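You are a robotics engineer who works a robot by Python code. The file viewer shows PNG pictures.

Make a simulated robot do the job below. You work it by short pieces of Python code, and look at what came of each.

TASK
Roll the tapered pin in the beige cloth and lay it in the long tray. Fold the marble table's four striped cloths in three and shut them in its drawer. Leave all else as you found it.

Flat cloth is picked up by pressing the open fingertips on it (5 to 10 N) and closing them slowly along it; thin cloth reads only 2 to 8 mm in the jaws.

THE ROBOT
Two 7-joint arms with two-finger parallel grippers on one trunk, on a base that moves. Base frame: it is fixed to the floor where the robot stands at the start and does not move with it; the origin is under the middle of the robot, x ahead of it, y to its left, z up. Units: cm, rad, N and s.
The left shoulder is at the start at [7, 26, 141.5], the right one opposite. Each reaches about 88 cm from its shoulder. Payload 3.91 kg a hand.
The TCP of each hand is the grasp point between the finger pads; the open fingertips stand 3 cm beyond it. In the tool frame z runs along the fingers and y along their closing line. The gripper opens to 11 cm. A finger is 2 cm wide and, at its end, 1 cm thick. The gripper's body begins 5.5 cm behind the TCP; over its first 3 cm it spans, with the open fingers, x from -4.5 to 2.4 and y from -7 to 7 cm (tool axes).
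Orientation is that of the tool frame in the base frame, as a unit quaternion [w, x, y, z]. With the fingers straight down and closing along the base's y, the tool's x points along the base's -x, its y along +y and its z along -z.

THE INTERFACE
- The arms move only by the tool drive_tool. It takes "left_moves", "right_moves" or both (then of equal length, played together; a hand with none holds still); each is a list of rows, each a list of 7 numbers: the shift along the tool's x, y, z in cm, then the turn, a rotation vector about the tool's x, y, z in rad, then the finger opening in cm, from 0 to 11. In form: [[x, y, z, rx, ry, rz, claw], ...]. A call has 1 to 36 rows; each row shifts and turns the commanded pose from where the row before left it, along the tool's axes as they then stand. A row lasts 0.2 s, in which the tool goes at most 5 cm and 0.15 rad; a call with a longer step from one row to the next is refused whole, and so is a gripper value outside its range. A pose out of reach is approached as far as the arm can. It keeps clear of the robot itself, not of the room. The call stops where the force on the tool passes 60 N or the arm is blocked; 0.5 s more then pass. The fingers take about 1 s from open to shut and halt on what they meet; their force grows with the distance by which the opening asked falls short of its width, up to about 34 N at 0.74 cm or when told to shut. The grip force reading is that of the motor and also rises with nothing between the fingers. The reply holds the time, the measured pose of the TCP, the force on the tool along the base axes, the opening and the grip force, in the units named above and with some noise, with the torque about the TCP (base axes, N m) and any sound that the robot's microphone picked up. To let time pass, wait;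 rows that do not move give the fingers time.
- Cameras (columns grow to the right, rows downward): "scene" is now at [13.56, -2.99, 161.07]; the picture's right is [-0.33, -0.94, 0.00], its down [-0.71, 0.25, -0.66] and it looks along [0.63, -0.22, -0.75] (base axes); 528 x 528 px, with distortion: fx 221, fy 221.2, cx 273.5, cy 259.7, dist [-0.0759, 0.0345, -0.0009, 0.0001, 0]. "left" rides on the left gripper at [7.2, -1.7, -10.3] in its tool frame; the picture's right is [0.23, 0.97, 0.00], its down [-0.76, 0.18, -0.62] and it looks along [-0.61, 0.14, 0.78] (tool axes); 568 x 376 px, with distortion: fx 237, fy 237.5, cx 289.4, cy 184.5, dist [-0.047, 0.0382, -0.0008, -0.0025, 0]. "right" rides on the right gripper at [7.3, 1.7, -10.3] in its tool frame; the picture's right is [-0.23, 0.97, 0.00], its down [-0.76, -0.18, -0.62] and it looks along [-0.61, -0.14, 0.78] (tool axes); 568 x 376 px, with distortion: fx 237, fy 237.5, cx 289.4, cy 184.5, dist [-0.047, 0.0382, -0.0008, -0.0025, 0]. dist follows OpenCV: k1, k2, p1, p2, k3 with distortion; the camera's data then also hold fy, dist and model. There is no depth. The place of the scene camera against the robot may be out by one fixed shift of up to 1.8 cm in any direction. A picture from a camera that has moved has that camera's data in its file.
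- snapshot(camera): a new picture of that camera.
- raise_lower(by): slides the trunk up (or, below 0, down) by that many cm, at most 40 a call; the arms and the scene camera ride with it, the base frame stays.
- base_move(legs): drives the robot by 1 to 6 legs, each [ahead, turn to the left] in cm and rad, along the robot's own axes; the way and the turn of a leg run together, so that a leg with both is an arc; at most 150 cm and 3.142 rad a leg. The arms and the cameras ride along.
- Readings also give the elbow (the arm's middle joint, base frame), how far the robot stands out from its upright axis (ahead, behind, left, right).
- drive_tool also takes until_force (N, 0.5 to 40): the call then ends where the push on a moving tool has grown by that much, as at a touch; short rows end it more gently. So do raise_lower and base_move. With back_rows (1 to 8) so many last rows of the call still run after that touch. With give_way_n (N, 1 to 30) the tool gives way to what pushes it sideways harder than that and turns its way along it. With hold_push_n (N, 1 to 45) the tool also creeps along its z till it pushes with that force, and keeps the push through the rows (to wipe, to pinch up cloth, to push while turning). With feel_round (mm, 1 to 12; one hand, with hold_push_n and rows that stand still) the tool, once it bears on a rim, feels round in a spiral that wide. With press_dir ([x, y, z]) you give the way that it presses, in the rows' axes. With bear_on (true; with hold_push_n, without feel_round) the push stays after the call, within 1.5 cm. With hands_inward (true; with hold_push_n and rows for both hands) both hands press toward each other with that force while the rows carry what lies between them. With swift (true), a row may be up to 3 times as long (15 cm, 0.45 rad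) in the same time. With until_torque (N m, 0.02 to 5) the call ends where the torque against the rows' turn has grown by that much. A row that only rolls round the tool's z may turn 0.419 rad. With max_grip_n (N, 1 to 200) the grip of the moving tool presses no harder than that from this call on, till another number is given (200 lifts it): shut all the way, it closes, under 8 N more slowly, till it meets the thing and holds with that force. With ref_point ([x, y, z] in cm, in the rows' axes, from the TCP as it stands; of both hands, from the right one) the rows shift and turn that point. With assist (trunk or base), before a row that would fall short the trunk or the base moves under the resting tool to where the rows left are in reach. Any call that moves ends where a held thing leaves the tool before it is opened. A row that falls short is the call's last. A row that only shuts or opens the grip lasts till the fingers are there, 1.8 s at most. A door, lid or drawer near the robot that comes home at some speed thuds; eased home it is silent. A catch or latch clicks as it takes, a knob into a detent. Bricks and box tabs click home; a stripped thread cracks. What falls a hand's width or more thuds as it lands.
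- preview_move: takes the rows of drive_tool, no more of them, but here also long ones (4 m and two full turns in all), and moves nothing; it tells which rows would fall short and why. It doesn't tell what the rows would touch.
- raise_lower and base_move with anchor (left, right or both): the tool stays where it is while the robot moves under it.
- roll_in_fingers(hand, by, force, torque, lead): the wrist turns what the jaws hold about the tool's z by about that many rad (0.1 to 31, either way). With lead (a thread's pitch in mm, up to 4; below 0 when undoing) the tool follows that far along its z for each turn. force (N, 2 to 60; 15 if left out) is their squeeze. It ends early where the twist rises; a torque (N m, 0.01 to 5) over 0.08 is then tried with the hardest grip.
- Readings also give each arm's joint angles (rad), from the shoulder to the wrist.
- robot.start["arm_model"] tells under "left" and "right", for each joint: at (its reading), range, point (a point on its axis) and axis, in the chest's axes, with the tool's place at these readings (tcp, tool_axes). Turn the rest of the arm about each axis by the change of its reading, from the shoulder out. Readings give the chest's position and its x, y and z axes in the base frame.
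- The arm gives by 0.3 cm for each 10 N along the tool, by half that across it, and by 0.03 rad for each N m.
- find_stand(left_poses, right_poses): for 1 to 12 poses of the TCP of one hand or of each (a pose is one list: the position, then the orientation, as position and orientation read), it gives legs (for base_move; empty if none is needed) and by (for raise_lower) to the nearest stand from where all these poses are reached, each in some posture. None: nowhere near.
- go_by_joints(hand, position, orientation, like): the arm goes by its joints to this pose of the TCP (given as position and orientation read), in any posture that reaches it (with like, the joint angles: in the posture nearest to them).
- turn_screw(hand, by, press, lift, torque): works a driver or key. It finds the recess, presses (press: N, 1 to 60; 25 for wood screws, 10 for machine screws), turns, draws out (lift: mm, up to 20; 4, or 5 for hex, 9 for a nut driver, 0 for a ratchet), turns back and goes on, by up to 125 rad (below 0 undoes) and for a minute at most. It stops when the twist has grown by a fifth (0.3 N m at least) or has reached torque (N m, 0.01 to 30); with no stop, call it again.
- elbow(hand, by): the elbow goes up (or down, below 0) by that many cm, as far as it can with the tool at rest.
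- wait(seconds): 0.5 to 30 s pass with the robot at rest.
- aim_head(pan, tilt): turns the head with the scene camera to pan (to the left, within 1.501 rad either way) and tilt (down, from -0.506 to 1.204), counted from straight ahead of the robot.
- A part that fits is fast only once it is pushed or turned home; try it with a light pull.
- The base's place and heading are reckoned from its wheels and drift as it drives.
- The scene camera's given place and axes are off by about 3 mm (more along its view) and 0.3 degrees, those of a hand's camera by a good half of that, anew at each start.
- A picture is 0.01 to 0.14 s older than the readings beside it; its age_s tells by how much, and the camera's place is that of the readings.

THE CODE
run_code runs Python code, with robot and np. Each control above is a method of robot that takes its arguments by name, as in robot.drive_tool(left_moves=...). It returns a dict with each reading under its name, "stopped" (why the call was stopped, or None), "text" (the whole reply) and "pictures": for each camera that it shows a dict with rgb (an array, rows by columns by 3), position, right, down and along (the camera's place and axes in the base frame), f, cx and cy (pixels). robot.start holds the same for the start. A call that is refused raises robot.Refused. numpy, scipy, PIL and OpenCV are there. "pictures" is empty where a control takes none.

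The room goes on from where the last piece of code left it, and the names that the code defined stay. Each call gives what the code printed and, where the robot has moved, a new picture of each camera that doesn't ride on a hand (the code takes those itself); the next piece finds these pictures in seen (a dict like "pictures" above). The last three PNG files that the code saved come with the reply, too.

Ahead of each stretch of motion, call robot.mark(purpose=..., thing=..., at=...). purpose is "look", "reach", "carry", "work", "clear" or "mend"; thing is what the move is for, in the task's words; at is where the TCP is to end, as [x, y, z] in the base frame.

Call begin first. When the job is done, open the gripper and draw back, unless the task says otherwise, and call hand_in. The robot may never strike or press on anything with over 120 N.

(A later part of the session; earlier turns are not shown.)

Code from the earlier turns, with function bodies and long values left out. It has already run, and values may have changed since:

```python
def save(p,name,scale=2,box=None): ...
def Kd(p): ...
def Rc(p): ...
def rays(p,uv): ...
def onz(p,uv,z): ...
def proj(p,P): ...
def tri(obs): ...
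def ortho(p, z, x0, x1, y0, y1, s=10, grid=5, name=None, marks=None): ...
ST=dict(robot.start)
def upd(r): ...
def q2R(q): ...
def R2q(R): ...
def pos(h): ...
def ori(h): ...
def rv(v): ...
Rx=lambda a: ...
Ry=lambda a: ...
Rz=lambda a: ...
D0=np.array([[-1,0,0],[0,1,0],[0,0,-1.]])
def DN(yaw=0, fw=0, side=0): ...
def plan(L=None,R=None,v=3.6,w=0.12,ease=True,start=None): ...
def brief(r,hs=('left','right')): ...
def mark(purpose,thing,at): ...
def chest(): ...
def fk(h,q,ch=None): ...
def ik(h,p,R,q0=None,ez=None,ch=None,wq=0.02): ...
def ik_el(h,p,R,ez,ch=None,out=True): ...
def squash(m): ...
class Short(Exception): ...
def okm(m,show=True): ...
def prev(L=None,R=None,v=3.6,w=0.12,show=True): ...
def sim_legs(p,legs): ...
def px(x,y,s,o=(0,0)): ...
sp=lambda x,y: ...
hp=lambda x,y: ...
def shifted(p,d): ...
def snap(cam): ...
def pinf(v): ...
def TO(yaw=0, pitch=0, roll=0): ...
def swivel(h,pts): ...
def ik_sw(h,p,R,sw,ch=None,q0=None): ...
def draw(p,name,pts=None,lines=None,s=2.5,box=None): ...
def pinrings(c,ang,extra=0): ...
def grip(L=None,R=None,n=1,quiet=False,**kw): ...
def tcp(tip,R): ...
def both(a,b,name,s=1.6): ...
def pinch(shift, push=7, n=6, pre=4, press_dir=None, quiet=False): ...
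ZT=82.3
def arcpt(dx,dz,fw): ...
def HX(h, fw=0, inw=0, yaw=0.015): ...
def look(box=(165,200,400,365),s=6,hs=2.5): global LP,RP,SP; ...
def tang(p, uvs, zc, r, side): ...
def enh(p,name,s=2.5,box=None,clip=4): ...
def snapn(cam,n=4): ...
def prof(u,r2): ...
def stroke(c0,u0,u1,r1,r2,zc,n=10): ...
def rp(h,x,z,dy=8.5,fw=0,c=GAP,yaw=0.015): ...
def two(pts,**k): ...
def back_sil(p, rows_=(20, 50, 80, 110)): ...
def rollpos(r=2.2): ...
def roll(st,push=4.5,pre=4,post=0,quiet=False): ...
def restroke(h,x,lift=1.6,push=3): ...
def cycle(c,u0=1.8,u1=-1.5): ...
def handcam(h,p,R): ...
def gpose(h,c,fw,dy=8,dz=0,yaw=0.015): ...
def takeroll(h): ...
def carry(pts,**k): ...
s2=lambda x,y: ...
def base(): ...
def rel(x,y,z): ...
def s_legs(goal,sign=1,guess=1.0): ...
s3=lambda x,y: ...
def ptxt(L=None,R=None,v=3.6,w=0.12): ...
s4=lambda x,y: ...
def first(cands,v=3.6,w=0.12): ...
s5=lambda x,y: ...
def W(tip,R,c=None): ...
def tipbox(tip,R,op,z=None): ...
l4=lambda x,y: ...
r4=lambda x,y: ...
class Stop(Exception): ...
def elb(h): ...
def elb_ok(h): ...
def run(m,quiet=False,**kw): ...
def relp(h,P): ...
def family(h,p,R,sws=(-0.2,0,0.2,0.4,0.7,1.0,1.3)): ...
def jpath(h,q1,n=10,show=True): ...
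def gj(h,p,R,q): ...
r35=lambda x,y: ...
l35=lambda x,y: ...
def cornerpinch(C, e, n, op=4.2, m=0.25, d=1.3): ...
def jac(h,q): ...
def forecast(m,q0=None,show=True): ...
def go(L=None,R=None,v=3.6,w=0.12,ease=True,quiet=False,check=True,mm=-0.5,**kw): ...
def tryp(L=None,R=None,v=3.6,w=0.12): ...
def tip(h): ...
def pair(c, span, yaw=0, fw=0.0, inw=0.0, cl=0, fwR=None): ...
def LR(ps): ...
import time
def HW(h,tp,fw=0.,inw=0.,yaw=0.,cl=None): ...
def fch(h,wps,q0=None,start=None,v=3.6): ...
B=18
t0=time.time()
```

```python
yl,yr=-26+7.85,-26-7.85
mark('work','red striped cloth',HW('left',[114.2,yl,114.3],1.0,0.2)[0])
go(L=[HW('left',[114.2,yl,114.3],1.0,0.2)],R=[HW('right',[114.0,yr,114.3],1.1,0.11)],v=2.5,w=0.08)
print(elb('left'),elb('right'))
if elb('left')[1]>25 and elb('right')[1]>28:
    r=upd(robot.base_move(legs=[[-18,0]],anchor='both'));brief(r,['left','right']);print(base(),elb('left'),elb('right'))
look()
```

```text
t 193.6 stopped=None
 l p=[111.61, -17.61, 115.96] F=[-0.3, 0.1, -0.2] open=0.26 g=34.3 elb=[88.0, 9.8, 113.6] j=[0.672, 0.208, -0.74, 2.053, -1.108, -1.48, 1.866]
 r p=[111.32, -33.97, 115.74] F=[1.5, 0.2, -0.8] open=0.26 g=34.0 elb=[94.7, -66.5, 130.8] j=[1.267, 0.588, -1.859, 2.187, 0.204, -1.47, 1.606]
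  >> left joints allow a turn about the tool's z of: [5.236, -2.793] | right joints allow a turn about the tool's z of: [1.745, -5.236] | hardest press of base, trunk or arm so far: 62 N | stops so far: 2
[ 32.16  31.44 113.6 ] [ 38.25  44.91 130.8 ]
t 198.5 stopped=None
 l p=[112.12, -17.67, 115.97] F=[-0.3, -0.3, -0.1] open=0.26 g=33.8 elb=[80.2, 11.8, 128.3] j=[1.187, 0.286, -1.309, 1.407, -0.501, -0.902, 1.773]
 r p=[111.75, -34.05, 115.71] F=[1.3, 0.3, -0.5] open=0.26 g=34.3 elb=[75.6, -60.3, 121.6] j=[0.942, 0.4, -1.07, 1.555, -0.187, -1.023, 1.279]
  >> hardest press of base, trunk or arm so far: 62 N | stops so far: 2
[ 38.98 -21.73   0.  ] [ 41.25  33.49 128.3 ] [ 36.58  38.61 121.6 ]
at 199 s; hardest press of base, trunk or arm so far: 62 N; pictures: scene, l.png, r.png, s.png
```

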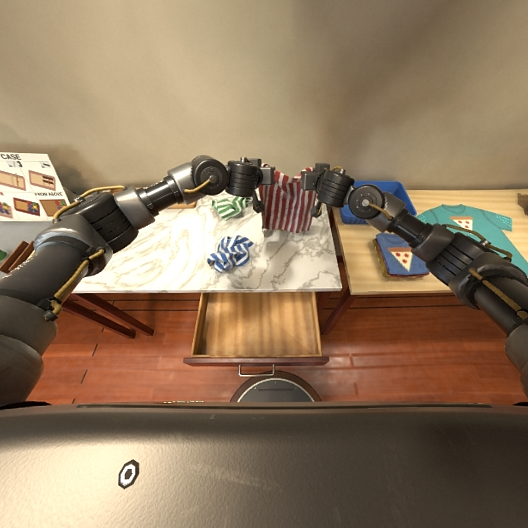

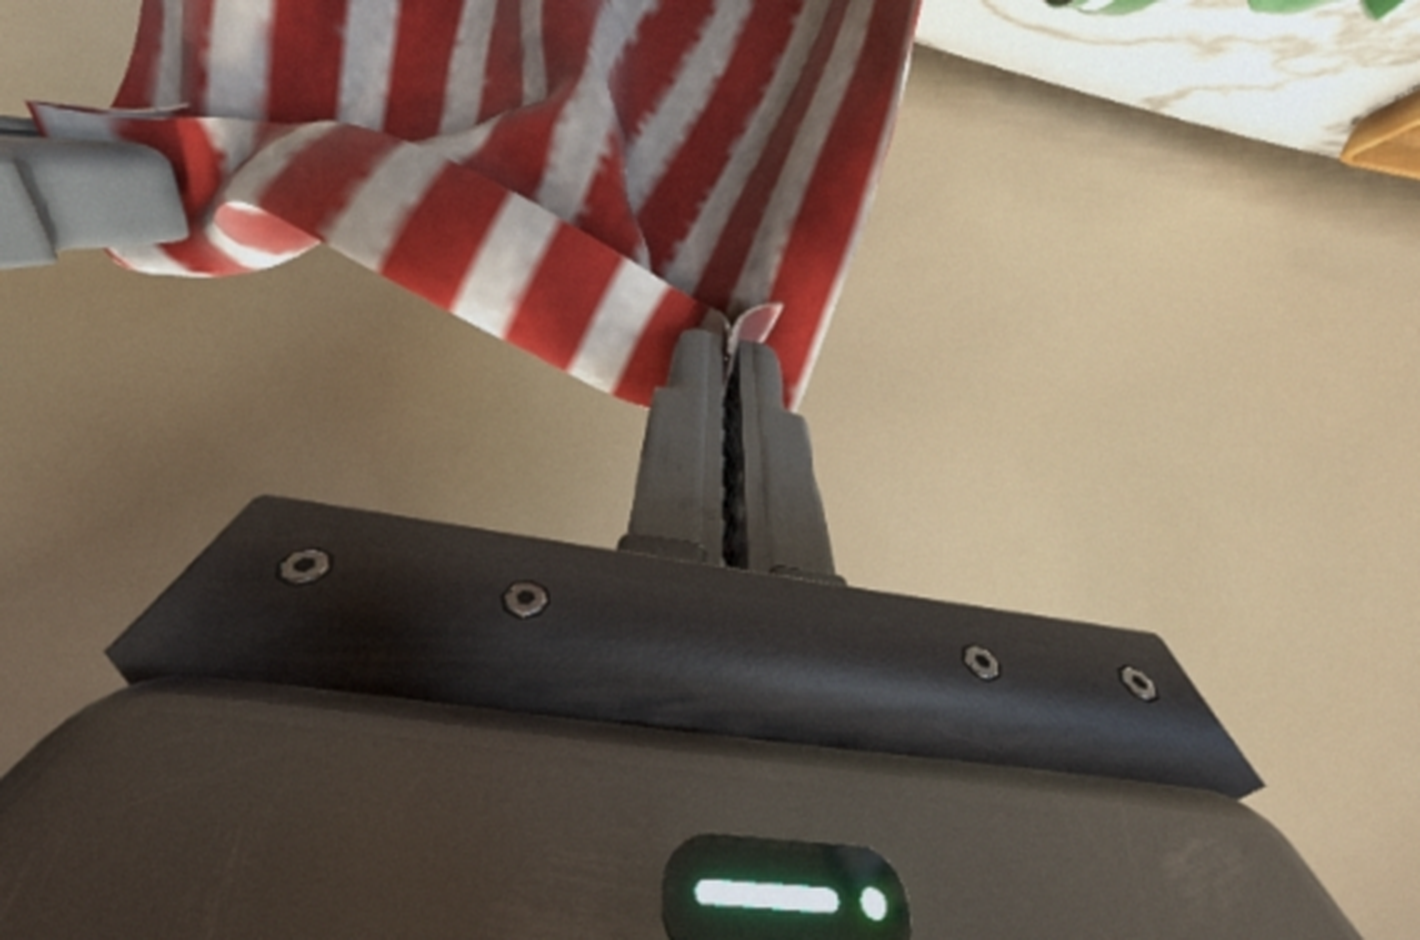

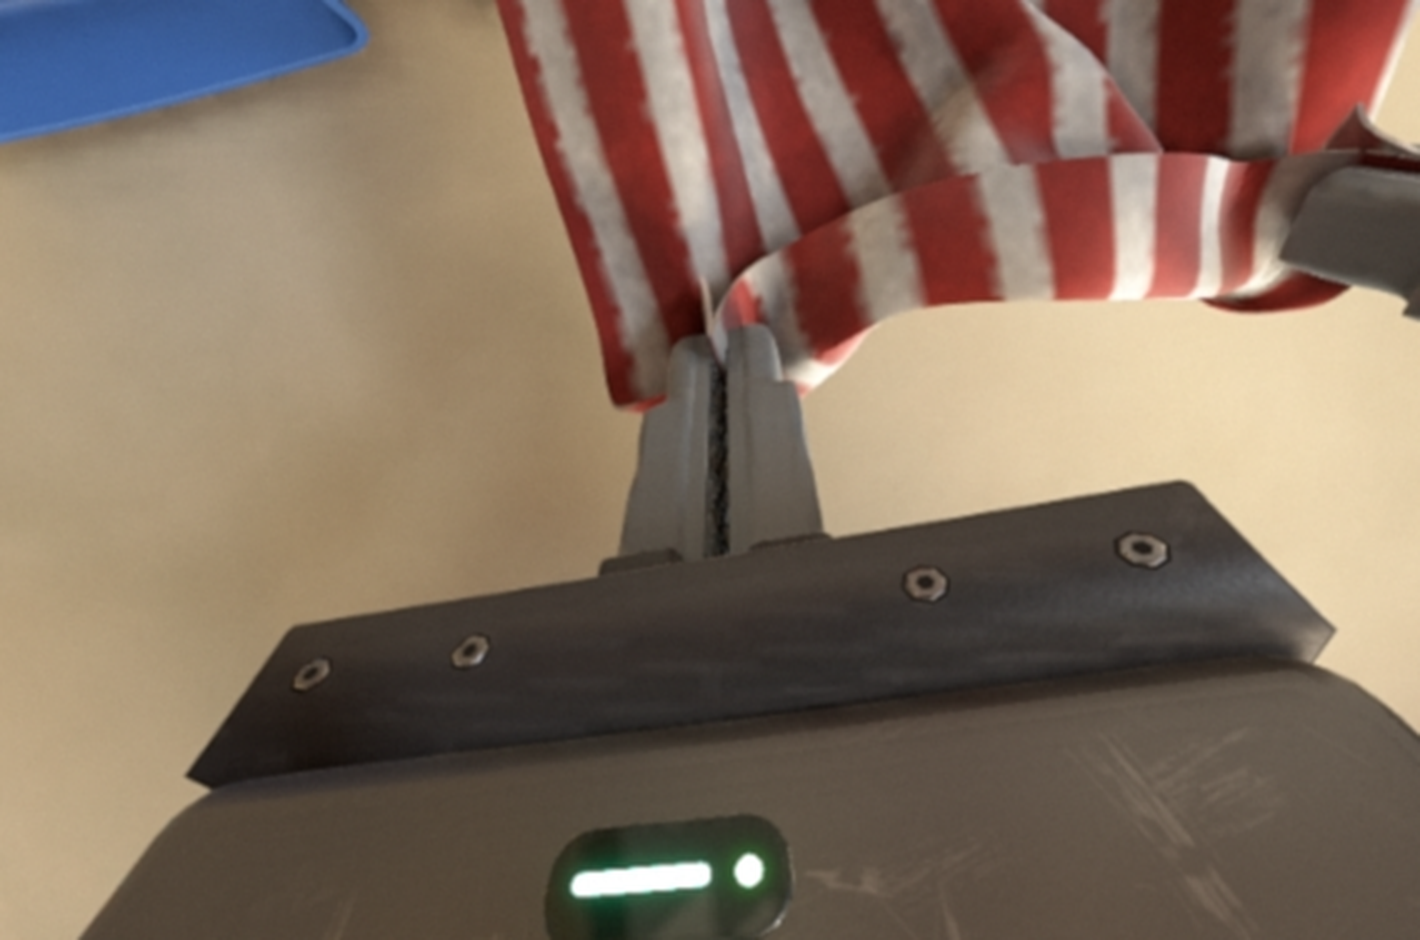

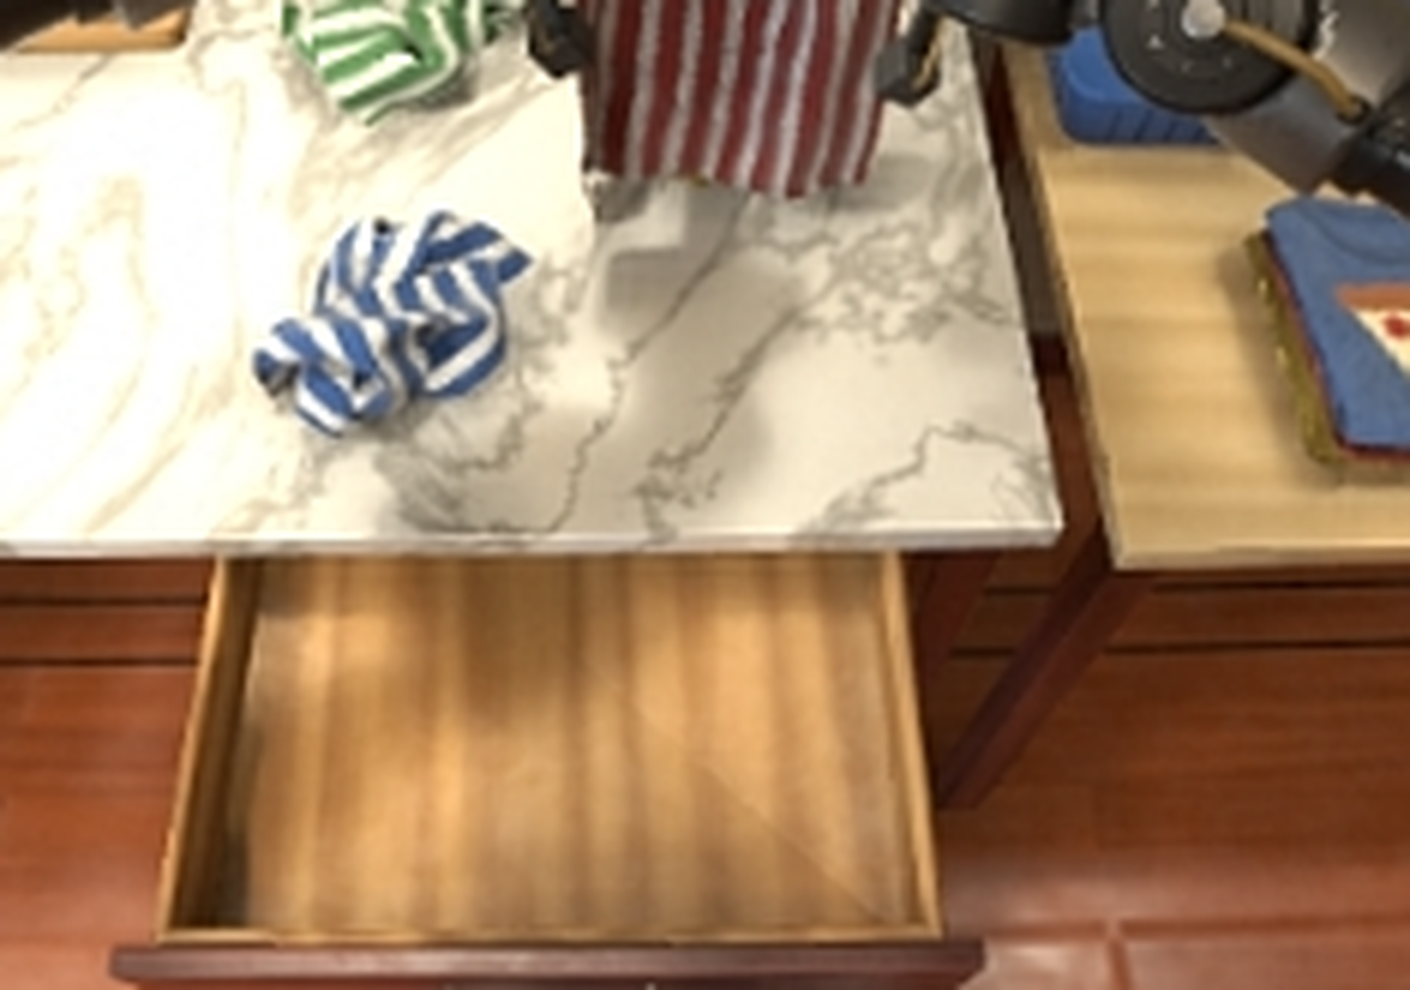

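```python
SP=snapn('scene',6)
save(SP,'s.png',12,(235,160,345,255))
for z in (82.3,84,86): print(z,onz(SP,[px(790,197,6,(165,200)),px(680,178,6,(165,200)),px(590,175,6,(165,200)),px(865,180,6,(165,200))],z).round(1))
def laypair(x,z,fw,inw,yc=-26,sp=15.7,fwR=None,inR=None):
    return (HW('left',[x,yc+sp/2,z],fw,inw),HW('right',[x,yc-sp/2,z],fw if fwR is None else fwR,inw if inR is None else inR))
ps=[laypair(111.5,112,1.0,0.18,fwR=1.05,inR=0.13),laypair(99,98.8,0.72,0.2),laypair(85,84.5,0.4,0.22)]
print(ptxt(**LR(ps),v=2.5));f=forecast(plan(**LR(ps),v=2.5))
```

```text
82.3 [[116.9 -31.7  82.3]
 [118.7 -23.4  82.3]
 [118.9 -16.5  82.3]
 [118.6 -37.5  82.3]]
84 [[115.4 -31.4  84. ]
 [117.2 -23.3  84. ]
 [117.5 -16.6  84. ]
 [117.1 -37.1  84. ]]
86 [[113.8 -31.2  86. ]
 [115.5 -23.3  86. ]
 [115.8 -16.7  86. ]
 [115.4 -36.7  86. ]]
18 every row is in reach
  fc left margin 16.8 at [ 40.97  33.76 127.89] end [ 29.31  35.68 112.9 ] q [ 0.66  0.35 -1.36  1.62 -0.69 -0.98  2.03] err 0.00
  fc right margin 19.4 at [ 25.31  40.42 111.53] end [ 20.38  40.61 109.06] q [ 0.34  0.45 -0.88  1.71 -0.73 -1.01  1.64] err 0.00
at 199 s; hardest press of base, trunk or arm so far: 62 N; pictures: scene, s.png
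```

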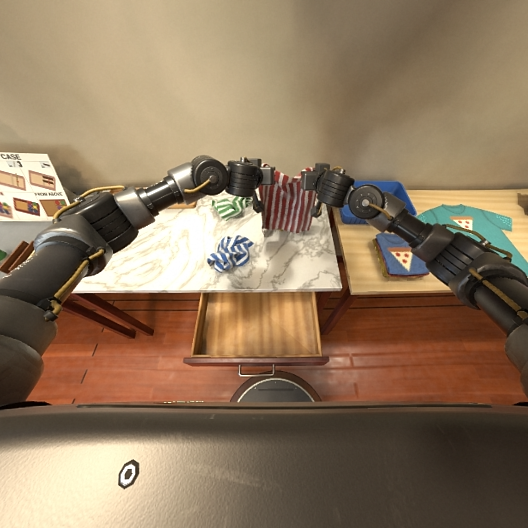

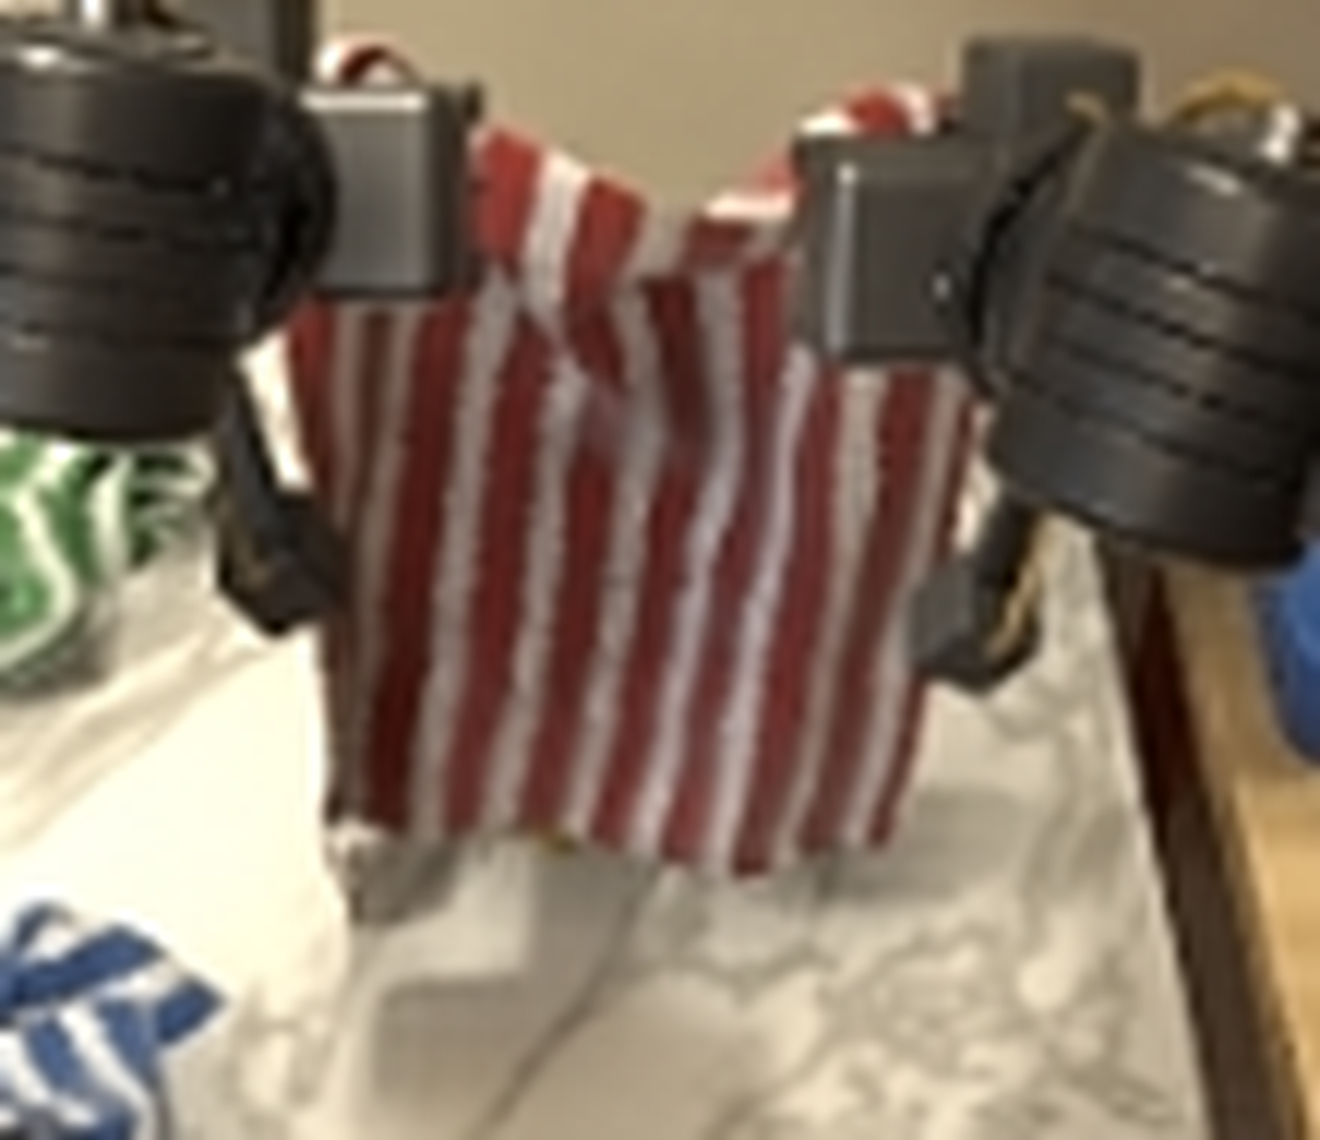

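```python
ps=[laypair(112.8,112,1.0,0.18,fwR=1.05,inR=0.13),laypair(99.5,99,0.72,0.2),laypair(85.5,84.8,0.4,0.22)]
mark('work','red striped cloth',ps[-1][0][0])
go(**LR(ps),v=2.2)
BOX=(195,175,365,345)
look(BOX,8)
```

```text
t 204.2 stopped=None
 l p=[84.48, -17.33, 87.55] F=[0.0, -0.2, -0.2] open=0.26 g=34.1 elb=[68.5, 13.9, 113.1] j=[0.663, 0.347, -1.346, 1.607, -0.709, -0.974, 2.04]
 r p=[84.34, -34.55, 87.53] F=[1.0, 0.3, -0.2] open=0.26 g=33.6 elb=[59.8, -62.1, 109.2] j=[0.354, 0.44, -0.867, 1.702, -0.75, -1.016, 1.655]
  >> left joints allow a turn about the tool's z of: [5.934, -2.793] | right joints allow a turn about the tool's z of: [2.793, -5.76] | hardest press of base, trunk or arm so far: 62 N | stops so far: 2
at 204 s; hardest press of base, trunk or arm so far: 62 N; pictures: scene, l.png, r.png, s.png
```

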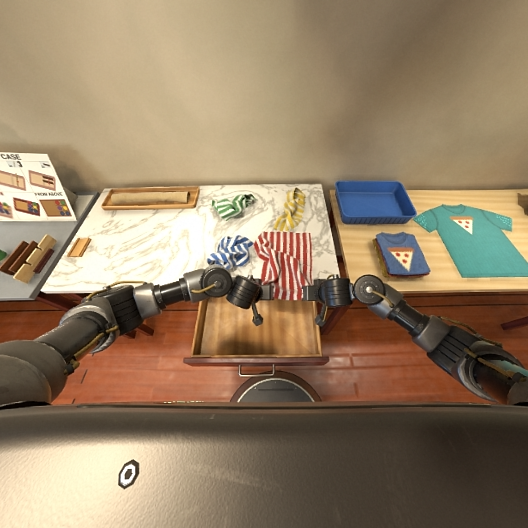

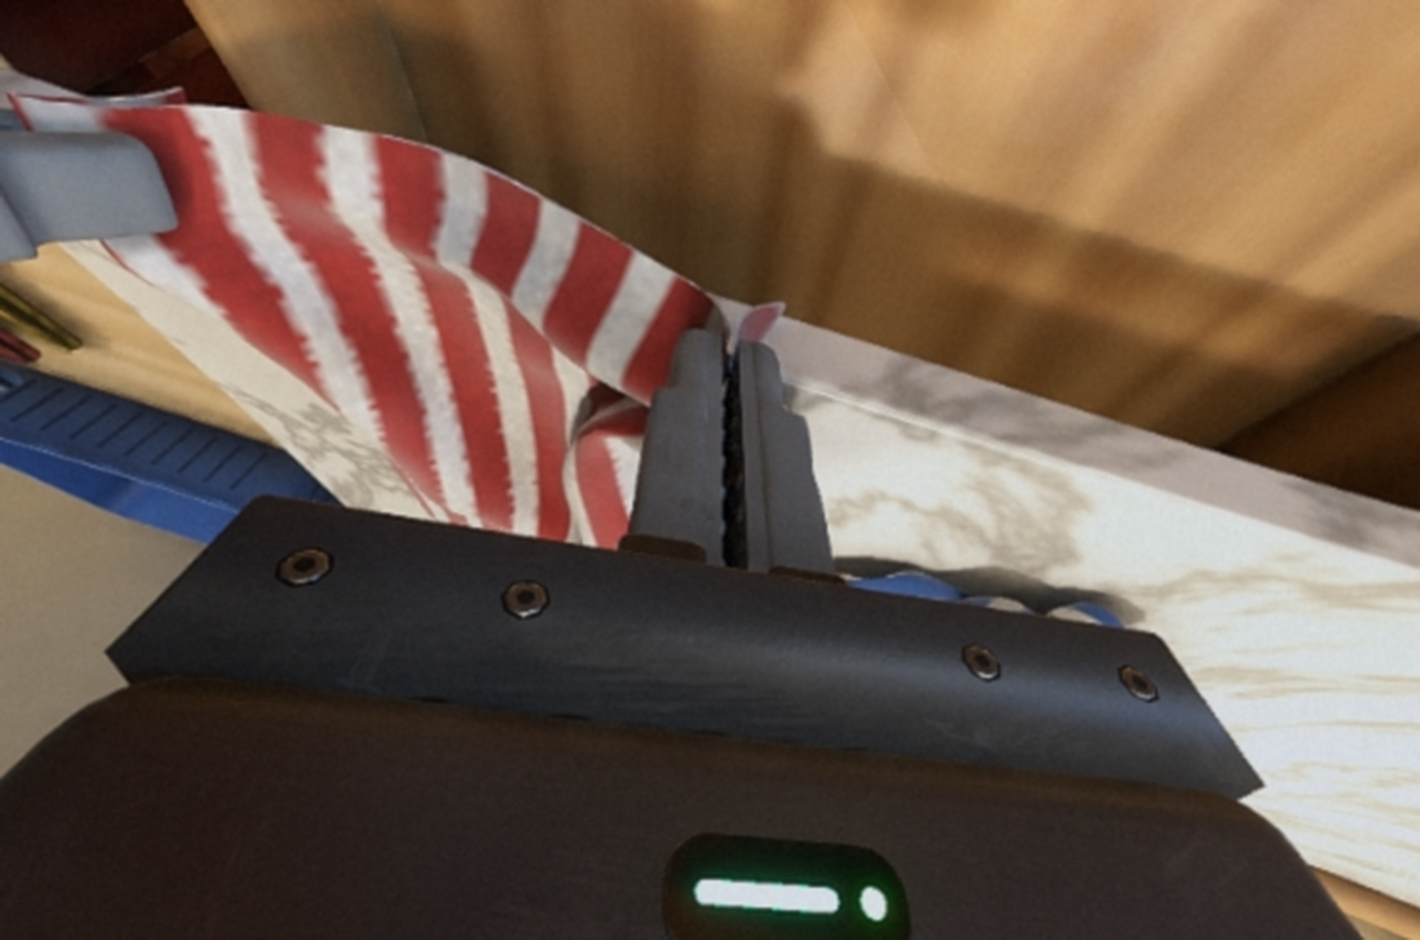

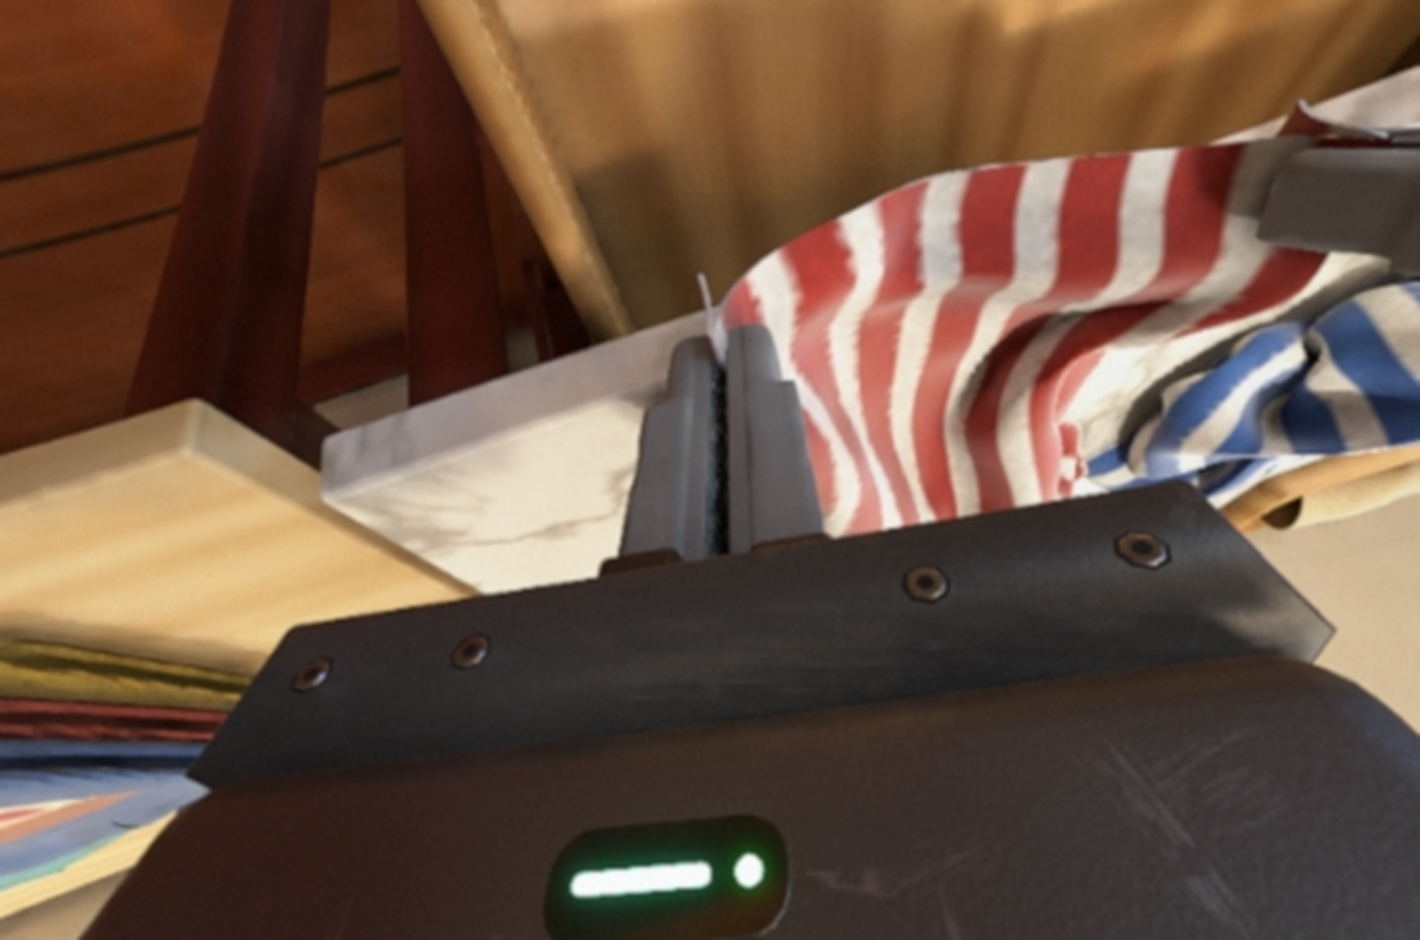

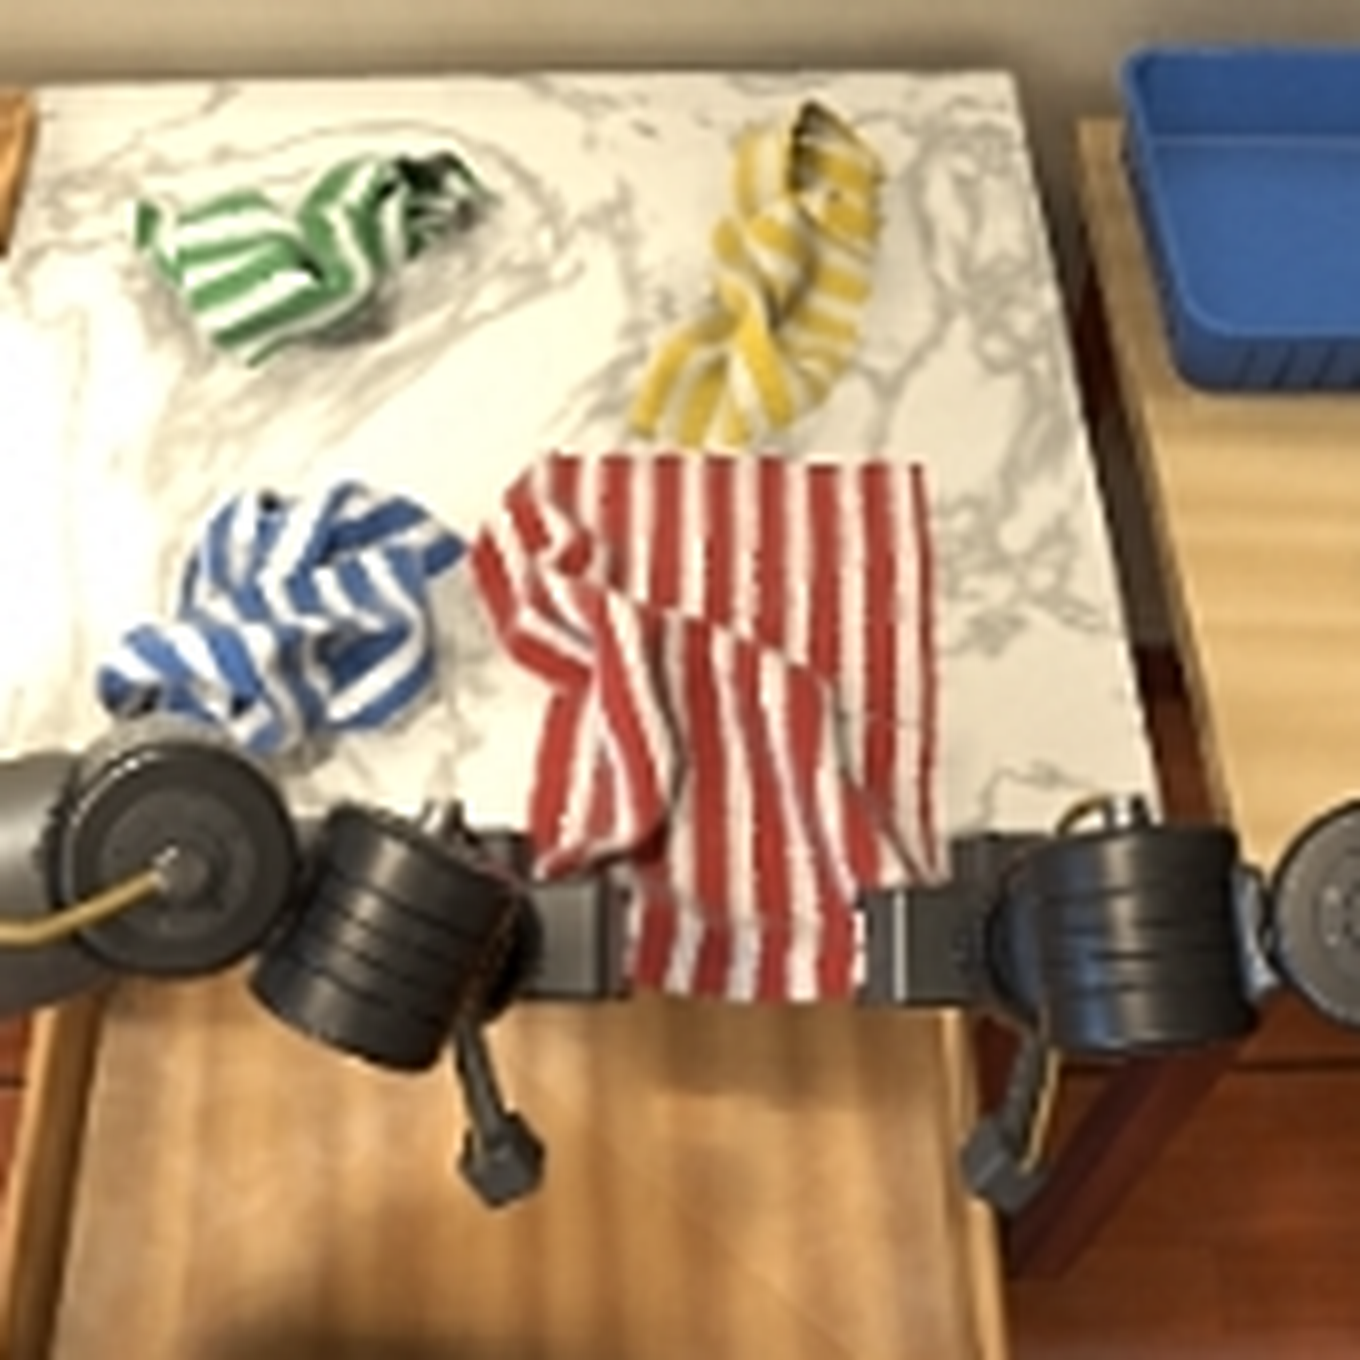

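```python
S0=snapn('scene',4);ortho(S0,ZT,75,125,-50,0,20,name='o0.png')
ps=[laypair(82,84.0,0.3,0.22,sp=15.9)]
mark('work','red striped cloth',ps[-1][0][0])
go(**LR(ps),v=1.5)
SP=snapn('scene',4);ortho(SP,ZT,75,125,-50,0,20,name='o1.png')
RP=snap('right');save(RP,'r.png',2.5)
```

```text
t 205.5 stopped=None
 l p=[81.03, -17.45, 86.76] F=[0.2, -0.1, -0.2] open=0.26 g=33.9 elb=[67.2, 13.4, 111.9] j=[0.611, 0.33, -1.272, 1.625, -0.89, -0.969, 2.152]
 r p=[81.15, -34.58, 86.78] F=[1.1, 0.4, -0.1] open=0.26 g=34.1 elb=[58.9, -61.4, 108.5] j=[0.318, 0.417, -0.799, 1.714, -0.967, -1.025, 1.799]
  >> left joints allow a turn about the tool's z of: [6.109, -2.793] | right joints allow a turn about the tool's z of: [2.793, -5.76] | hardest press of base, trunk or arm so far: 62 N | stops so far: 2
at 206 s; hardest press of base, trunk or arm so far: 62 N; pictures: scene, o0.png, o1.png, r.png
```

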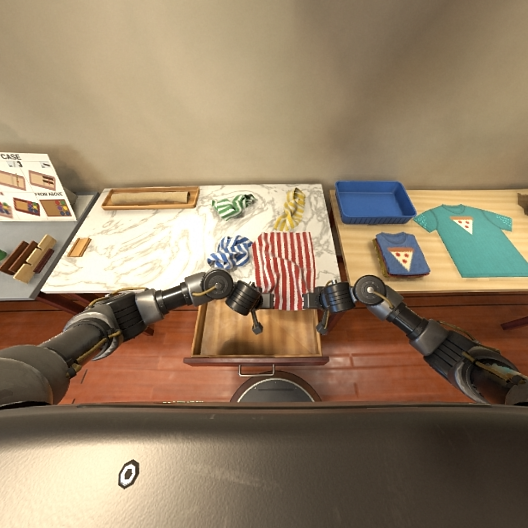

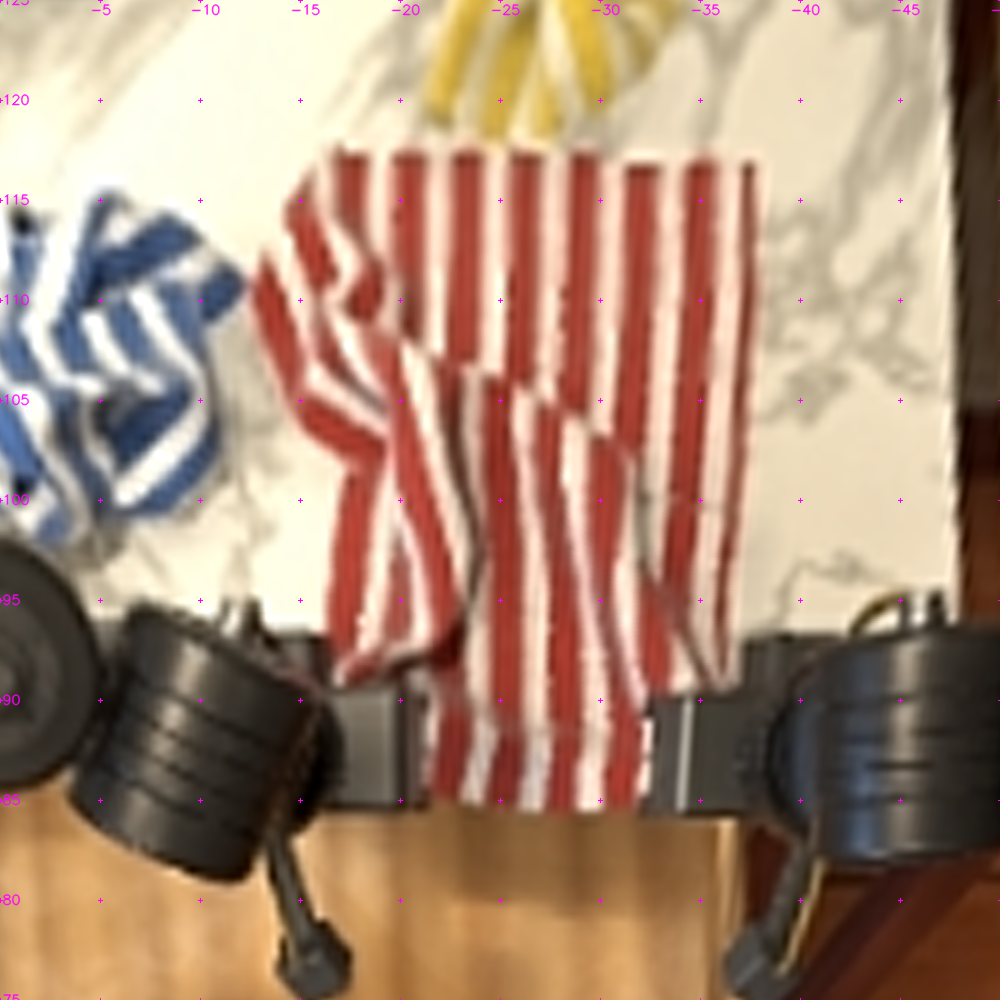

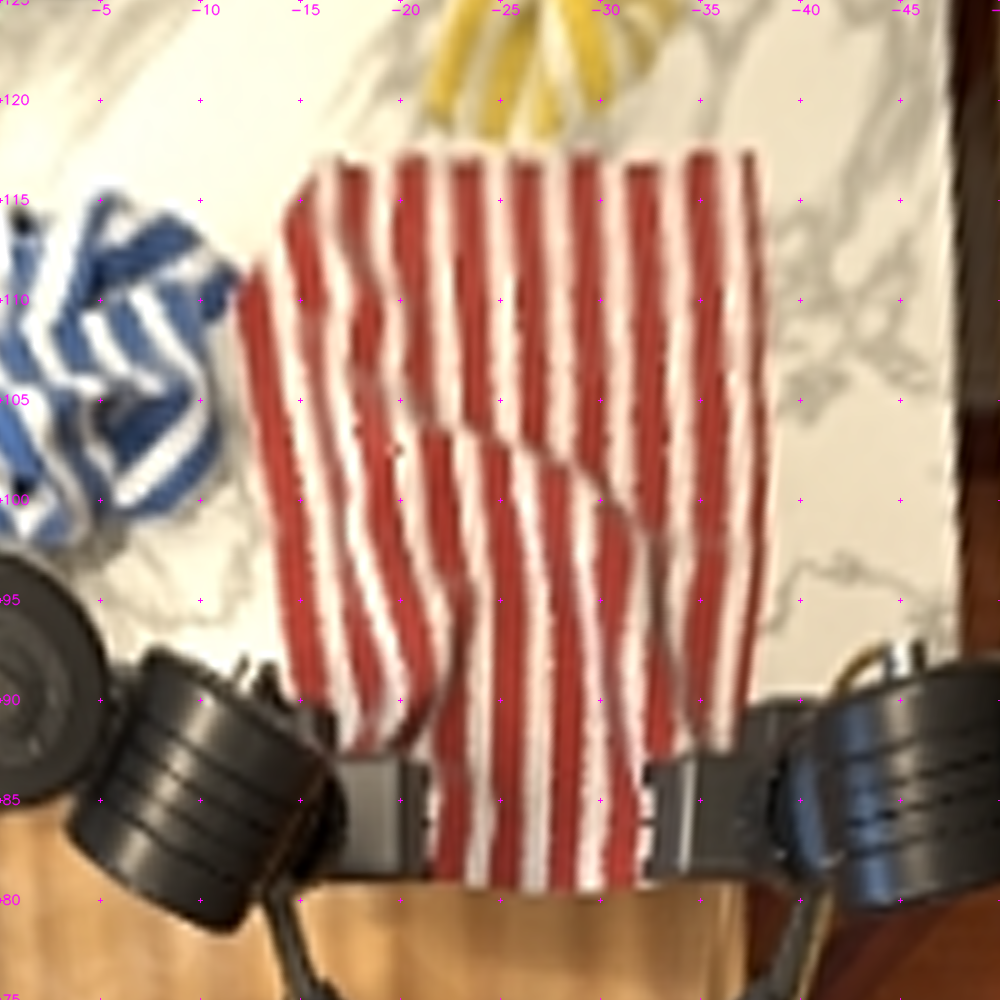

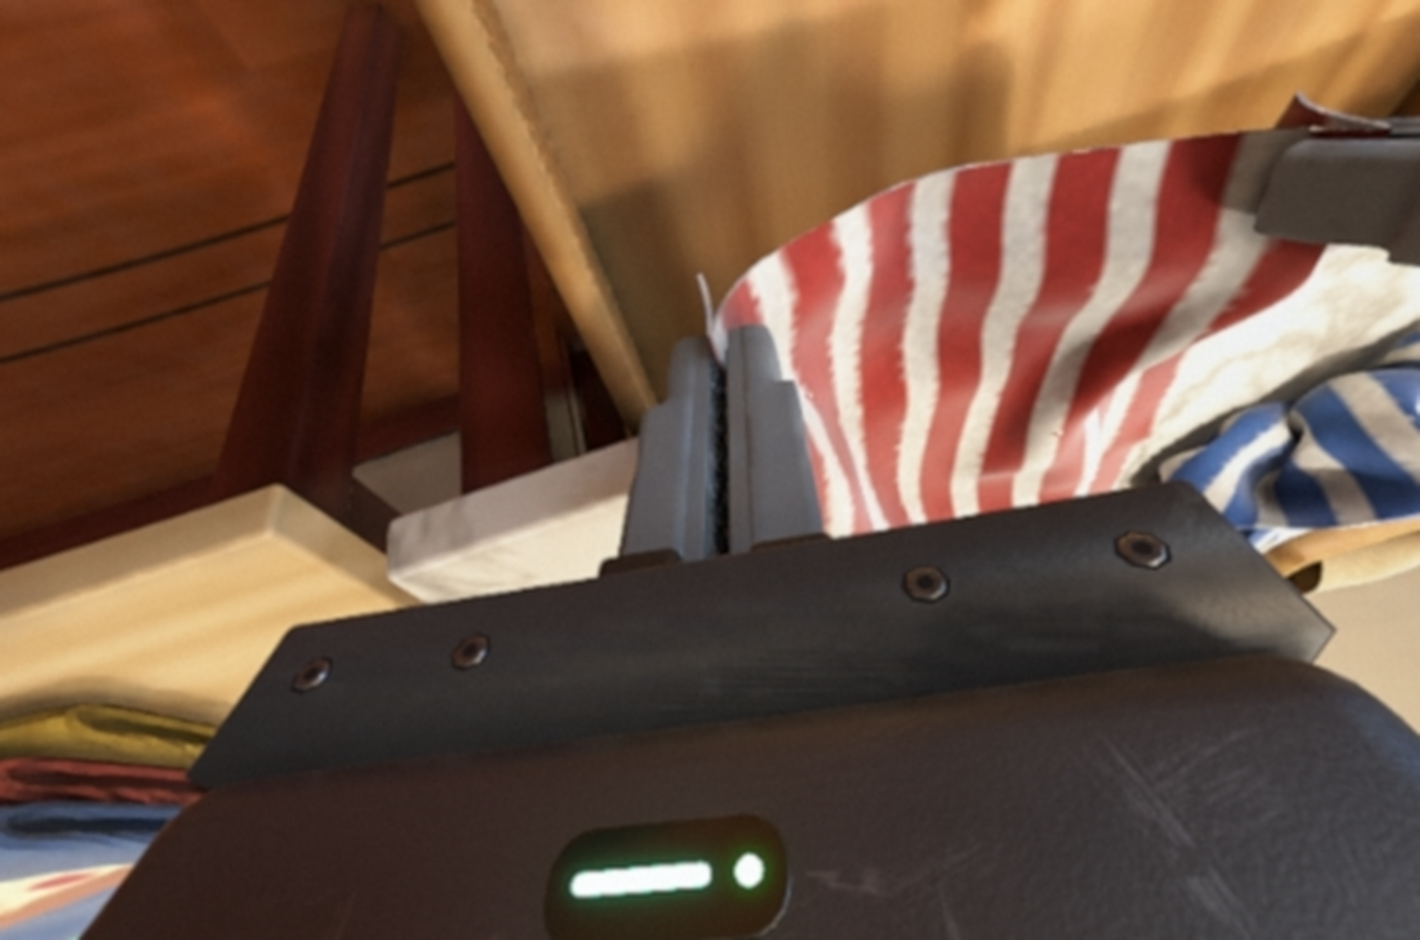

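```python
def HXW(h,tp,fw=0,inw=0,cl=None,yaw=0.015): return W(tp,HX(h,fw,inw,yaw),cl)
wl=[W(tip('left')+[0,0,0.3],ori('left'),3.5),HW('left',[85,-17,87.5],0.25,0.15,-0.35,4.2),HXW('left',[92.3,-14.3,87.5],0.1,0.05,4.2),HXW('left',[92.3,-14.3,82.2],0,0,4.2)]
wr=[W(tip('right')+[0,0,0.3],ori('right'),3.5),HW('right',[85,-35,87.5],0.25,0.15,0.35,4.2),HXW('right',[92.3,-36.7,87.5],0.1,0.05,4.2),HXW('right',[92.3,-36.7,82.2],0,0,4.2)]
f=tryp(wl,wr)
for h in f: print(f[h]['Q'][::3].round(2))
# rest of the stage
def stage2(h,y,x0=74.5,zf=71.2,T=12.2,fwh=0.7,inw=0.1,fwe=0.35):
    return [HXW(h,[90,y,90],0.25,inw*.5),HXW(h,[x0+2,y+2,zf+2*T+1.5],fwh,inw),HXW(h,[x0+T,y+2,zf+T],fwh*.7,inw),HXW(h,[x0+2,y+2,zf+1],fwe,inw)]
print(ptxt(wl+stage2('left',-14.3),wr+stage2('right',-36.7)))
f=forecast(plan(wl+stage2('left',-14.3),wr+stage2('right',-36.7)))
for h in f: print(f[h]['Q'][18::3].round(2))
print(relp('left',fk('left',np.array(ST['left_joint angles']))[2][1]),fk('left',np.array(ST['left_joint angles']))[2])
```

```text
18 every row is in reach
  fc left margin 5.8 at [ 38.92  22.81 121.95] end [ 38.92  22.81 121.95] q [ 1.03  0.01 -1.62  0.76 -1.13 -0.33  0.7 ] err 0.00
  fc right margin 13.5 at [ 36.33  30.48 118.18] end [ 36.33  30.48 118.18] q [ 0.87  0.18 -1.17  0.87 -1.24 -0.66  0.42] err 0.01
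[[ 0.61  0.33 -1.27  1.63 -0.89 -0.97  2.15]
 [ 0.73  0.32 -1.24  1.6  -1.14 -0.84  2.11]
 [ 0.84  0.29 -1.29  1.47 -1.19 -0.69  1.82]
 [ 0.93  0.26 -1.37  1.35 -1.19 -0.59  1.49]
 [ 1.01  0.21 -1.46  1.24 -1.19 -0.52  1.17]
 [ 1.07  0.16 -1.56  1.15 -1.19 -0.46  0.89]]
[[ 0.32  0.42 -0.8   1.72 -0.97 -1.03  1.8 ]
 [ 0.47  0.4  -0.77  1.67 -1.31 -0.93  1.85]
 [ 0.6   0.38 -0.84  1.53 -1.39 -0.84  1.57]
 [ 0.7   0.36 -0.92  1.4  -1.39 -0.78  1.24]
 [ 0.79  0.33 -1.01  1.29 -1.38 -0.75  0.91]
 [ 0.86  0.29 -1.1   1.2  -1.37 -0.72  0.62]]
33 left hand would fall short: row 23 (row 23: joint 3, 5 at its end (1 is at the shoulder); short by 1.3 cm and 0.052 rad; another posture of the arm reaches the last pose; / right hand would fall short: row 23 (row 23: joint 3, 5 at its end (1 is at the shoulder); short by 1.6 cm and 0.052 rad; another posture of the arm reaches the last pose
  fc left margin -4.0 at [ 41.73  12.98 135.04] end [ 37.12  25.9  119.09] q [ 1.01  0.05 -2.54  1.43 -0.32 -0.77  1.3 ] err 2.39
  fc right margin 1.4 at [ 42.98  18.41 134.05] end [ 37.16  29.83 119.17] q [ 1.01  0.14 -2.54  1.47 -0.24 -0.78  1.18] err 2.59
[[ 1.06  0.25 -1.57  1.51 -1.22 -0.7   1.11]
 [ 1.39 -0.04 -2.29  2.15 -1.44 -1.02  2.39]
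 [ 1.41 -0.23 -2.54  2.12 -1.39 -1.1   2.64]
 [ 1.32  0.05 -2.53  1.66 -0.47 -0.82  1.47]
 [ 1.12  0.05 -2.54  1.47 -0.36 -0.73  1.34]]
[[ 0.79  0.39 -1.1   1.57 -1.4  -0.89  0.82]
 [ 1.34  0.12 -2.25  2.21 -1.44 -1.11  2.25]
 [ 1.39 -0.13 -2.55  2.17 -1.4  -1.18  2.58]
 [ 1.32  0.15 -2.54  1.7  -0.37 -0.84  1.33]
 [ 1.13  0.14 -2.54  1.51 -0.28 -0.74  1.23]]
[  6.49  25.53 141.52] [array([ 45.48,  -3.43, 141.52]), array([ 45.45,   3.81, 141.52]), array([ 51.6 ,   7.5 , 132.72]), array([ 67.26,  13.35, 111.93]), array([ 78.11,  -7.11, 108.53]), array([ 75.64, -13.29, 104.55]), array([ 77.21, -14.51,  99.42])]
at 206 s; hardest press of base, trunk or arm so far: 62 N; pictures: scene
```

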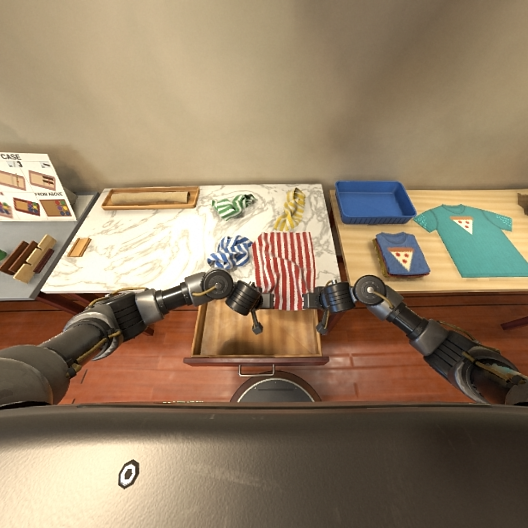

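```python
mark('reach','red striped cloth',wl[2][0])
go(L=wl[:3],R=wr[:3],v=[1,3,3])
SP=snapn('scene',4);ortho(SP,ZT,75,125,-50,0,20,name='o1.png')
LP=snap('left');RP=snap('right');save(LP,'l.png',2.5);save(RP,'r.png',2.5)
```

```text
t 209.5 stopped=None
 l p=[92.05, -14.17, 90.51] F=[-0.1, 0.0, -0.3] open=4.06 g=0.0 elb=[78.7, 7.1, 123.4] j=[1.07, 0.166, -1.557, 1.169, -1.187, -0.476, 0.897]
 r p=[92.02, -36.82, 90.49] F=[0.6, 0.3, 0.1] open=4.06 g=0.0 elb=[76.4, -57.5, 121.2] j=[0.967, 0.33, -1.342, 1.262, -1.262, -0.576, 0.731]
  >> left joints allow a turn about the tool's z of: [4.538, -4.538] | right joints allow a turn about the tool's z of: [2.443, -4.363] | hardest press of base, trunk or arm so far: 62 N | stops so far: 2
at 209 s; hardest press of base, trunk or arm so far: 62 N; pictures: scene, o1.png, l.png, r.png
```

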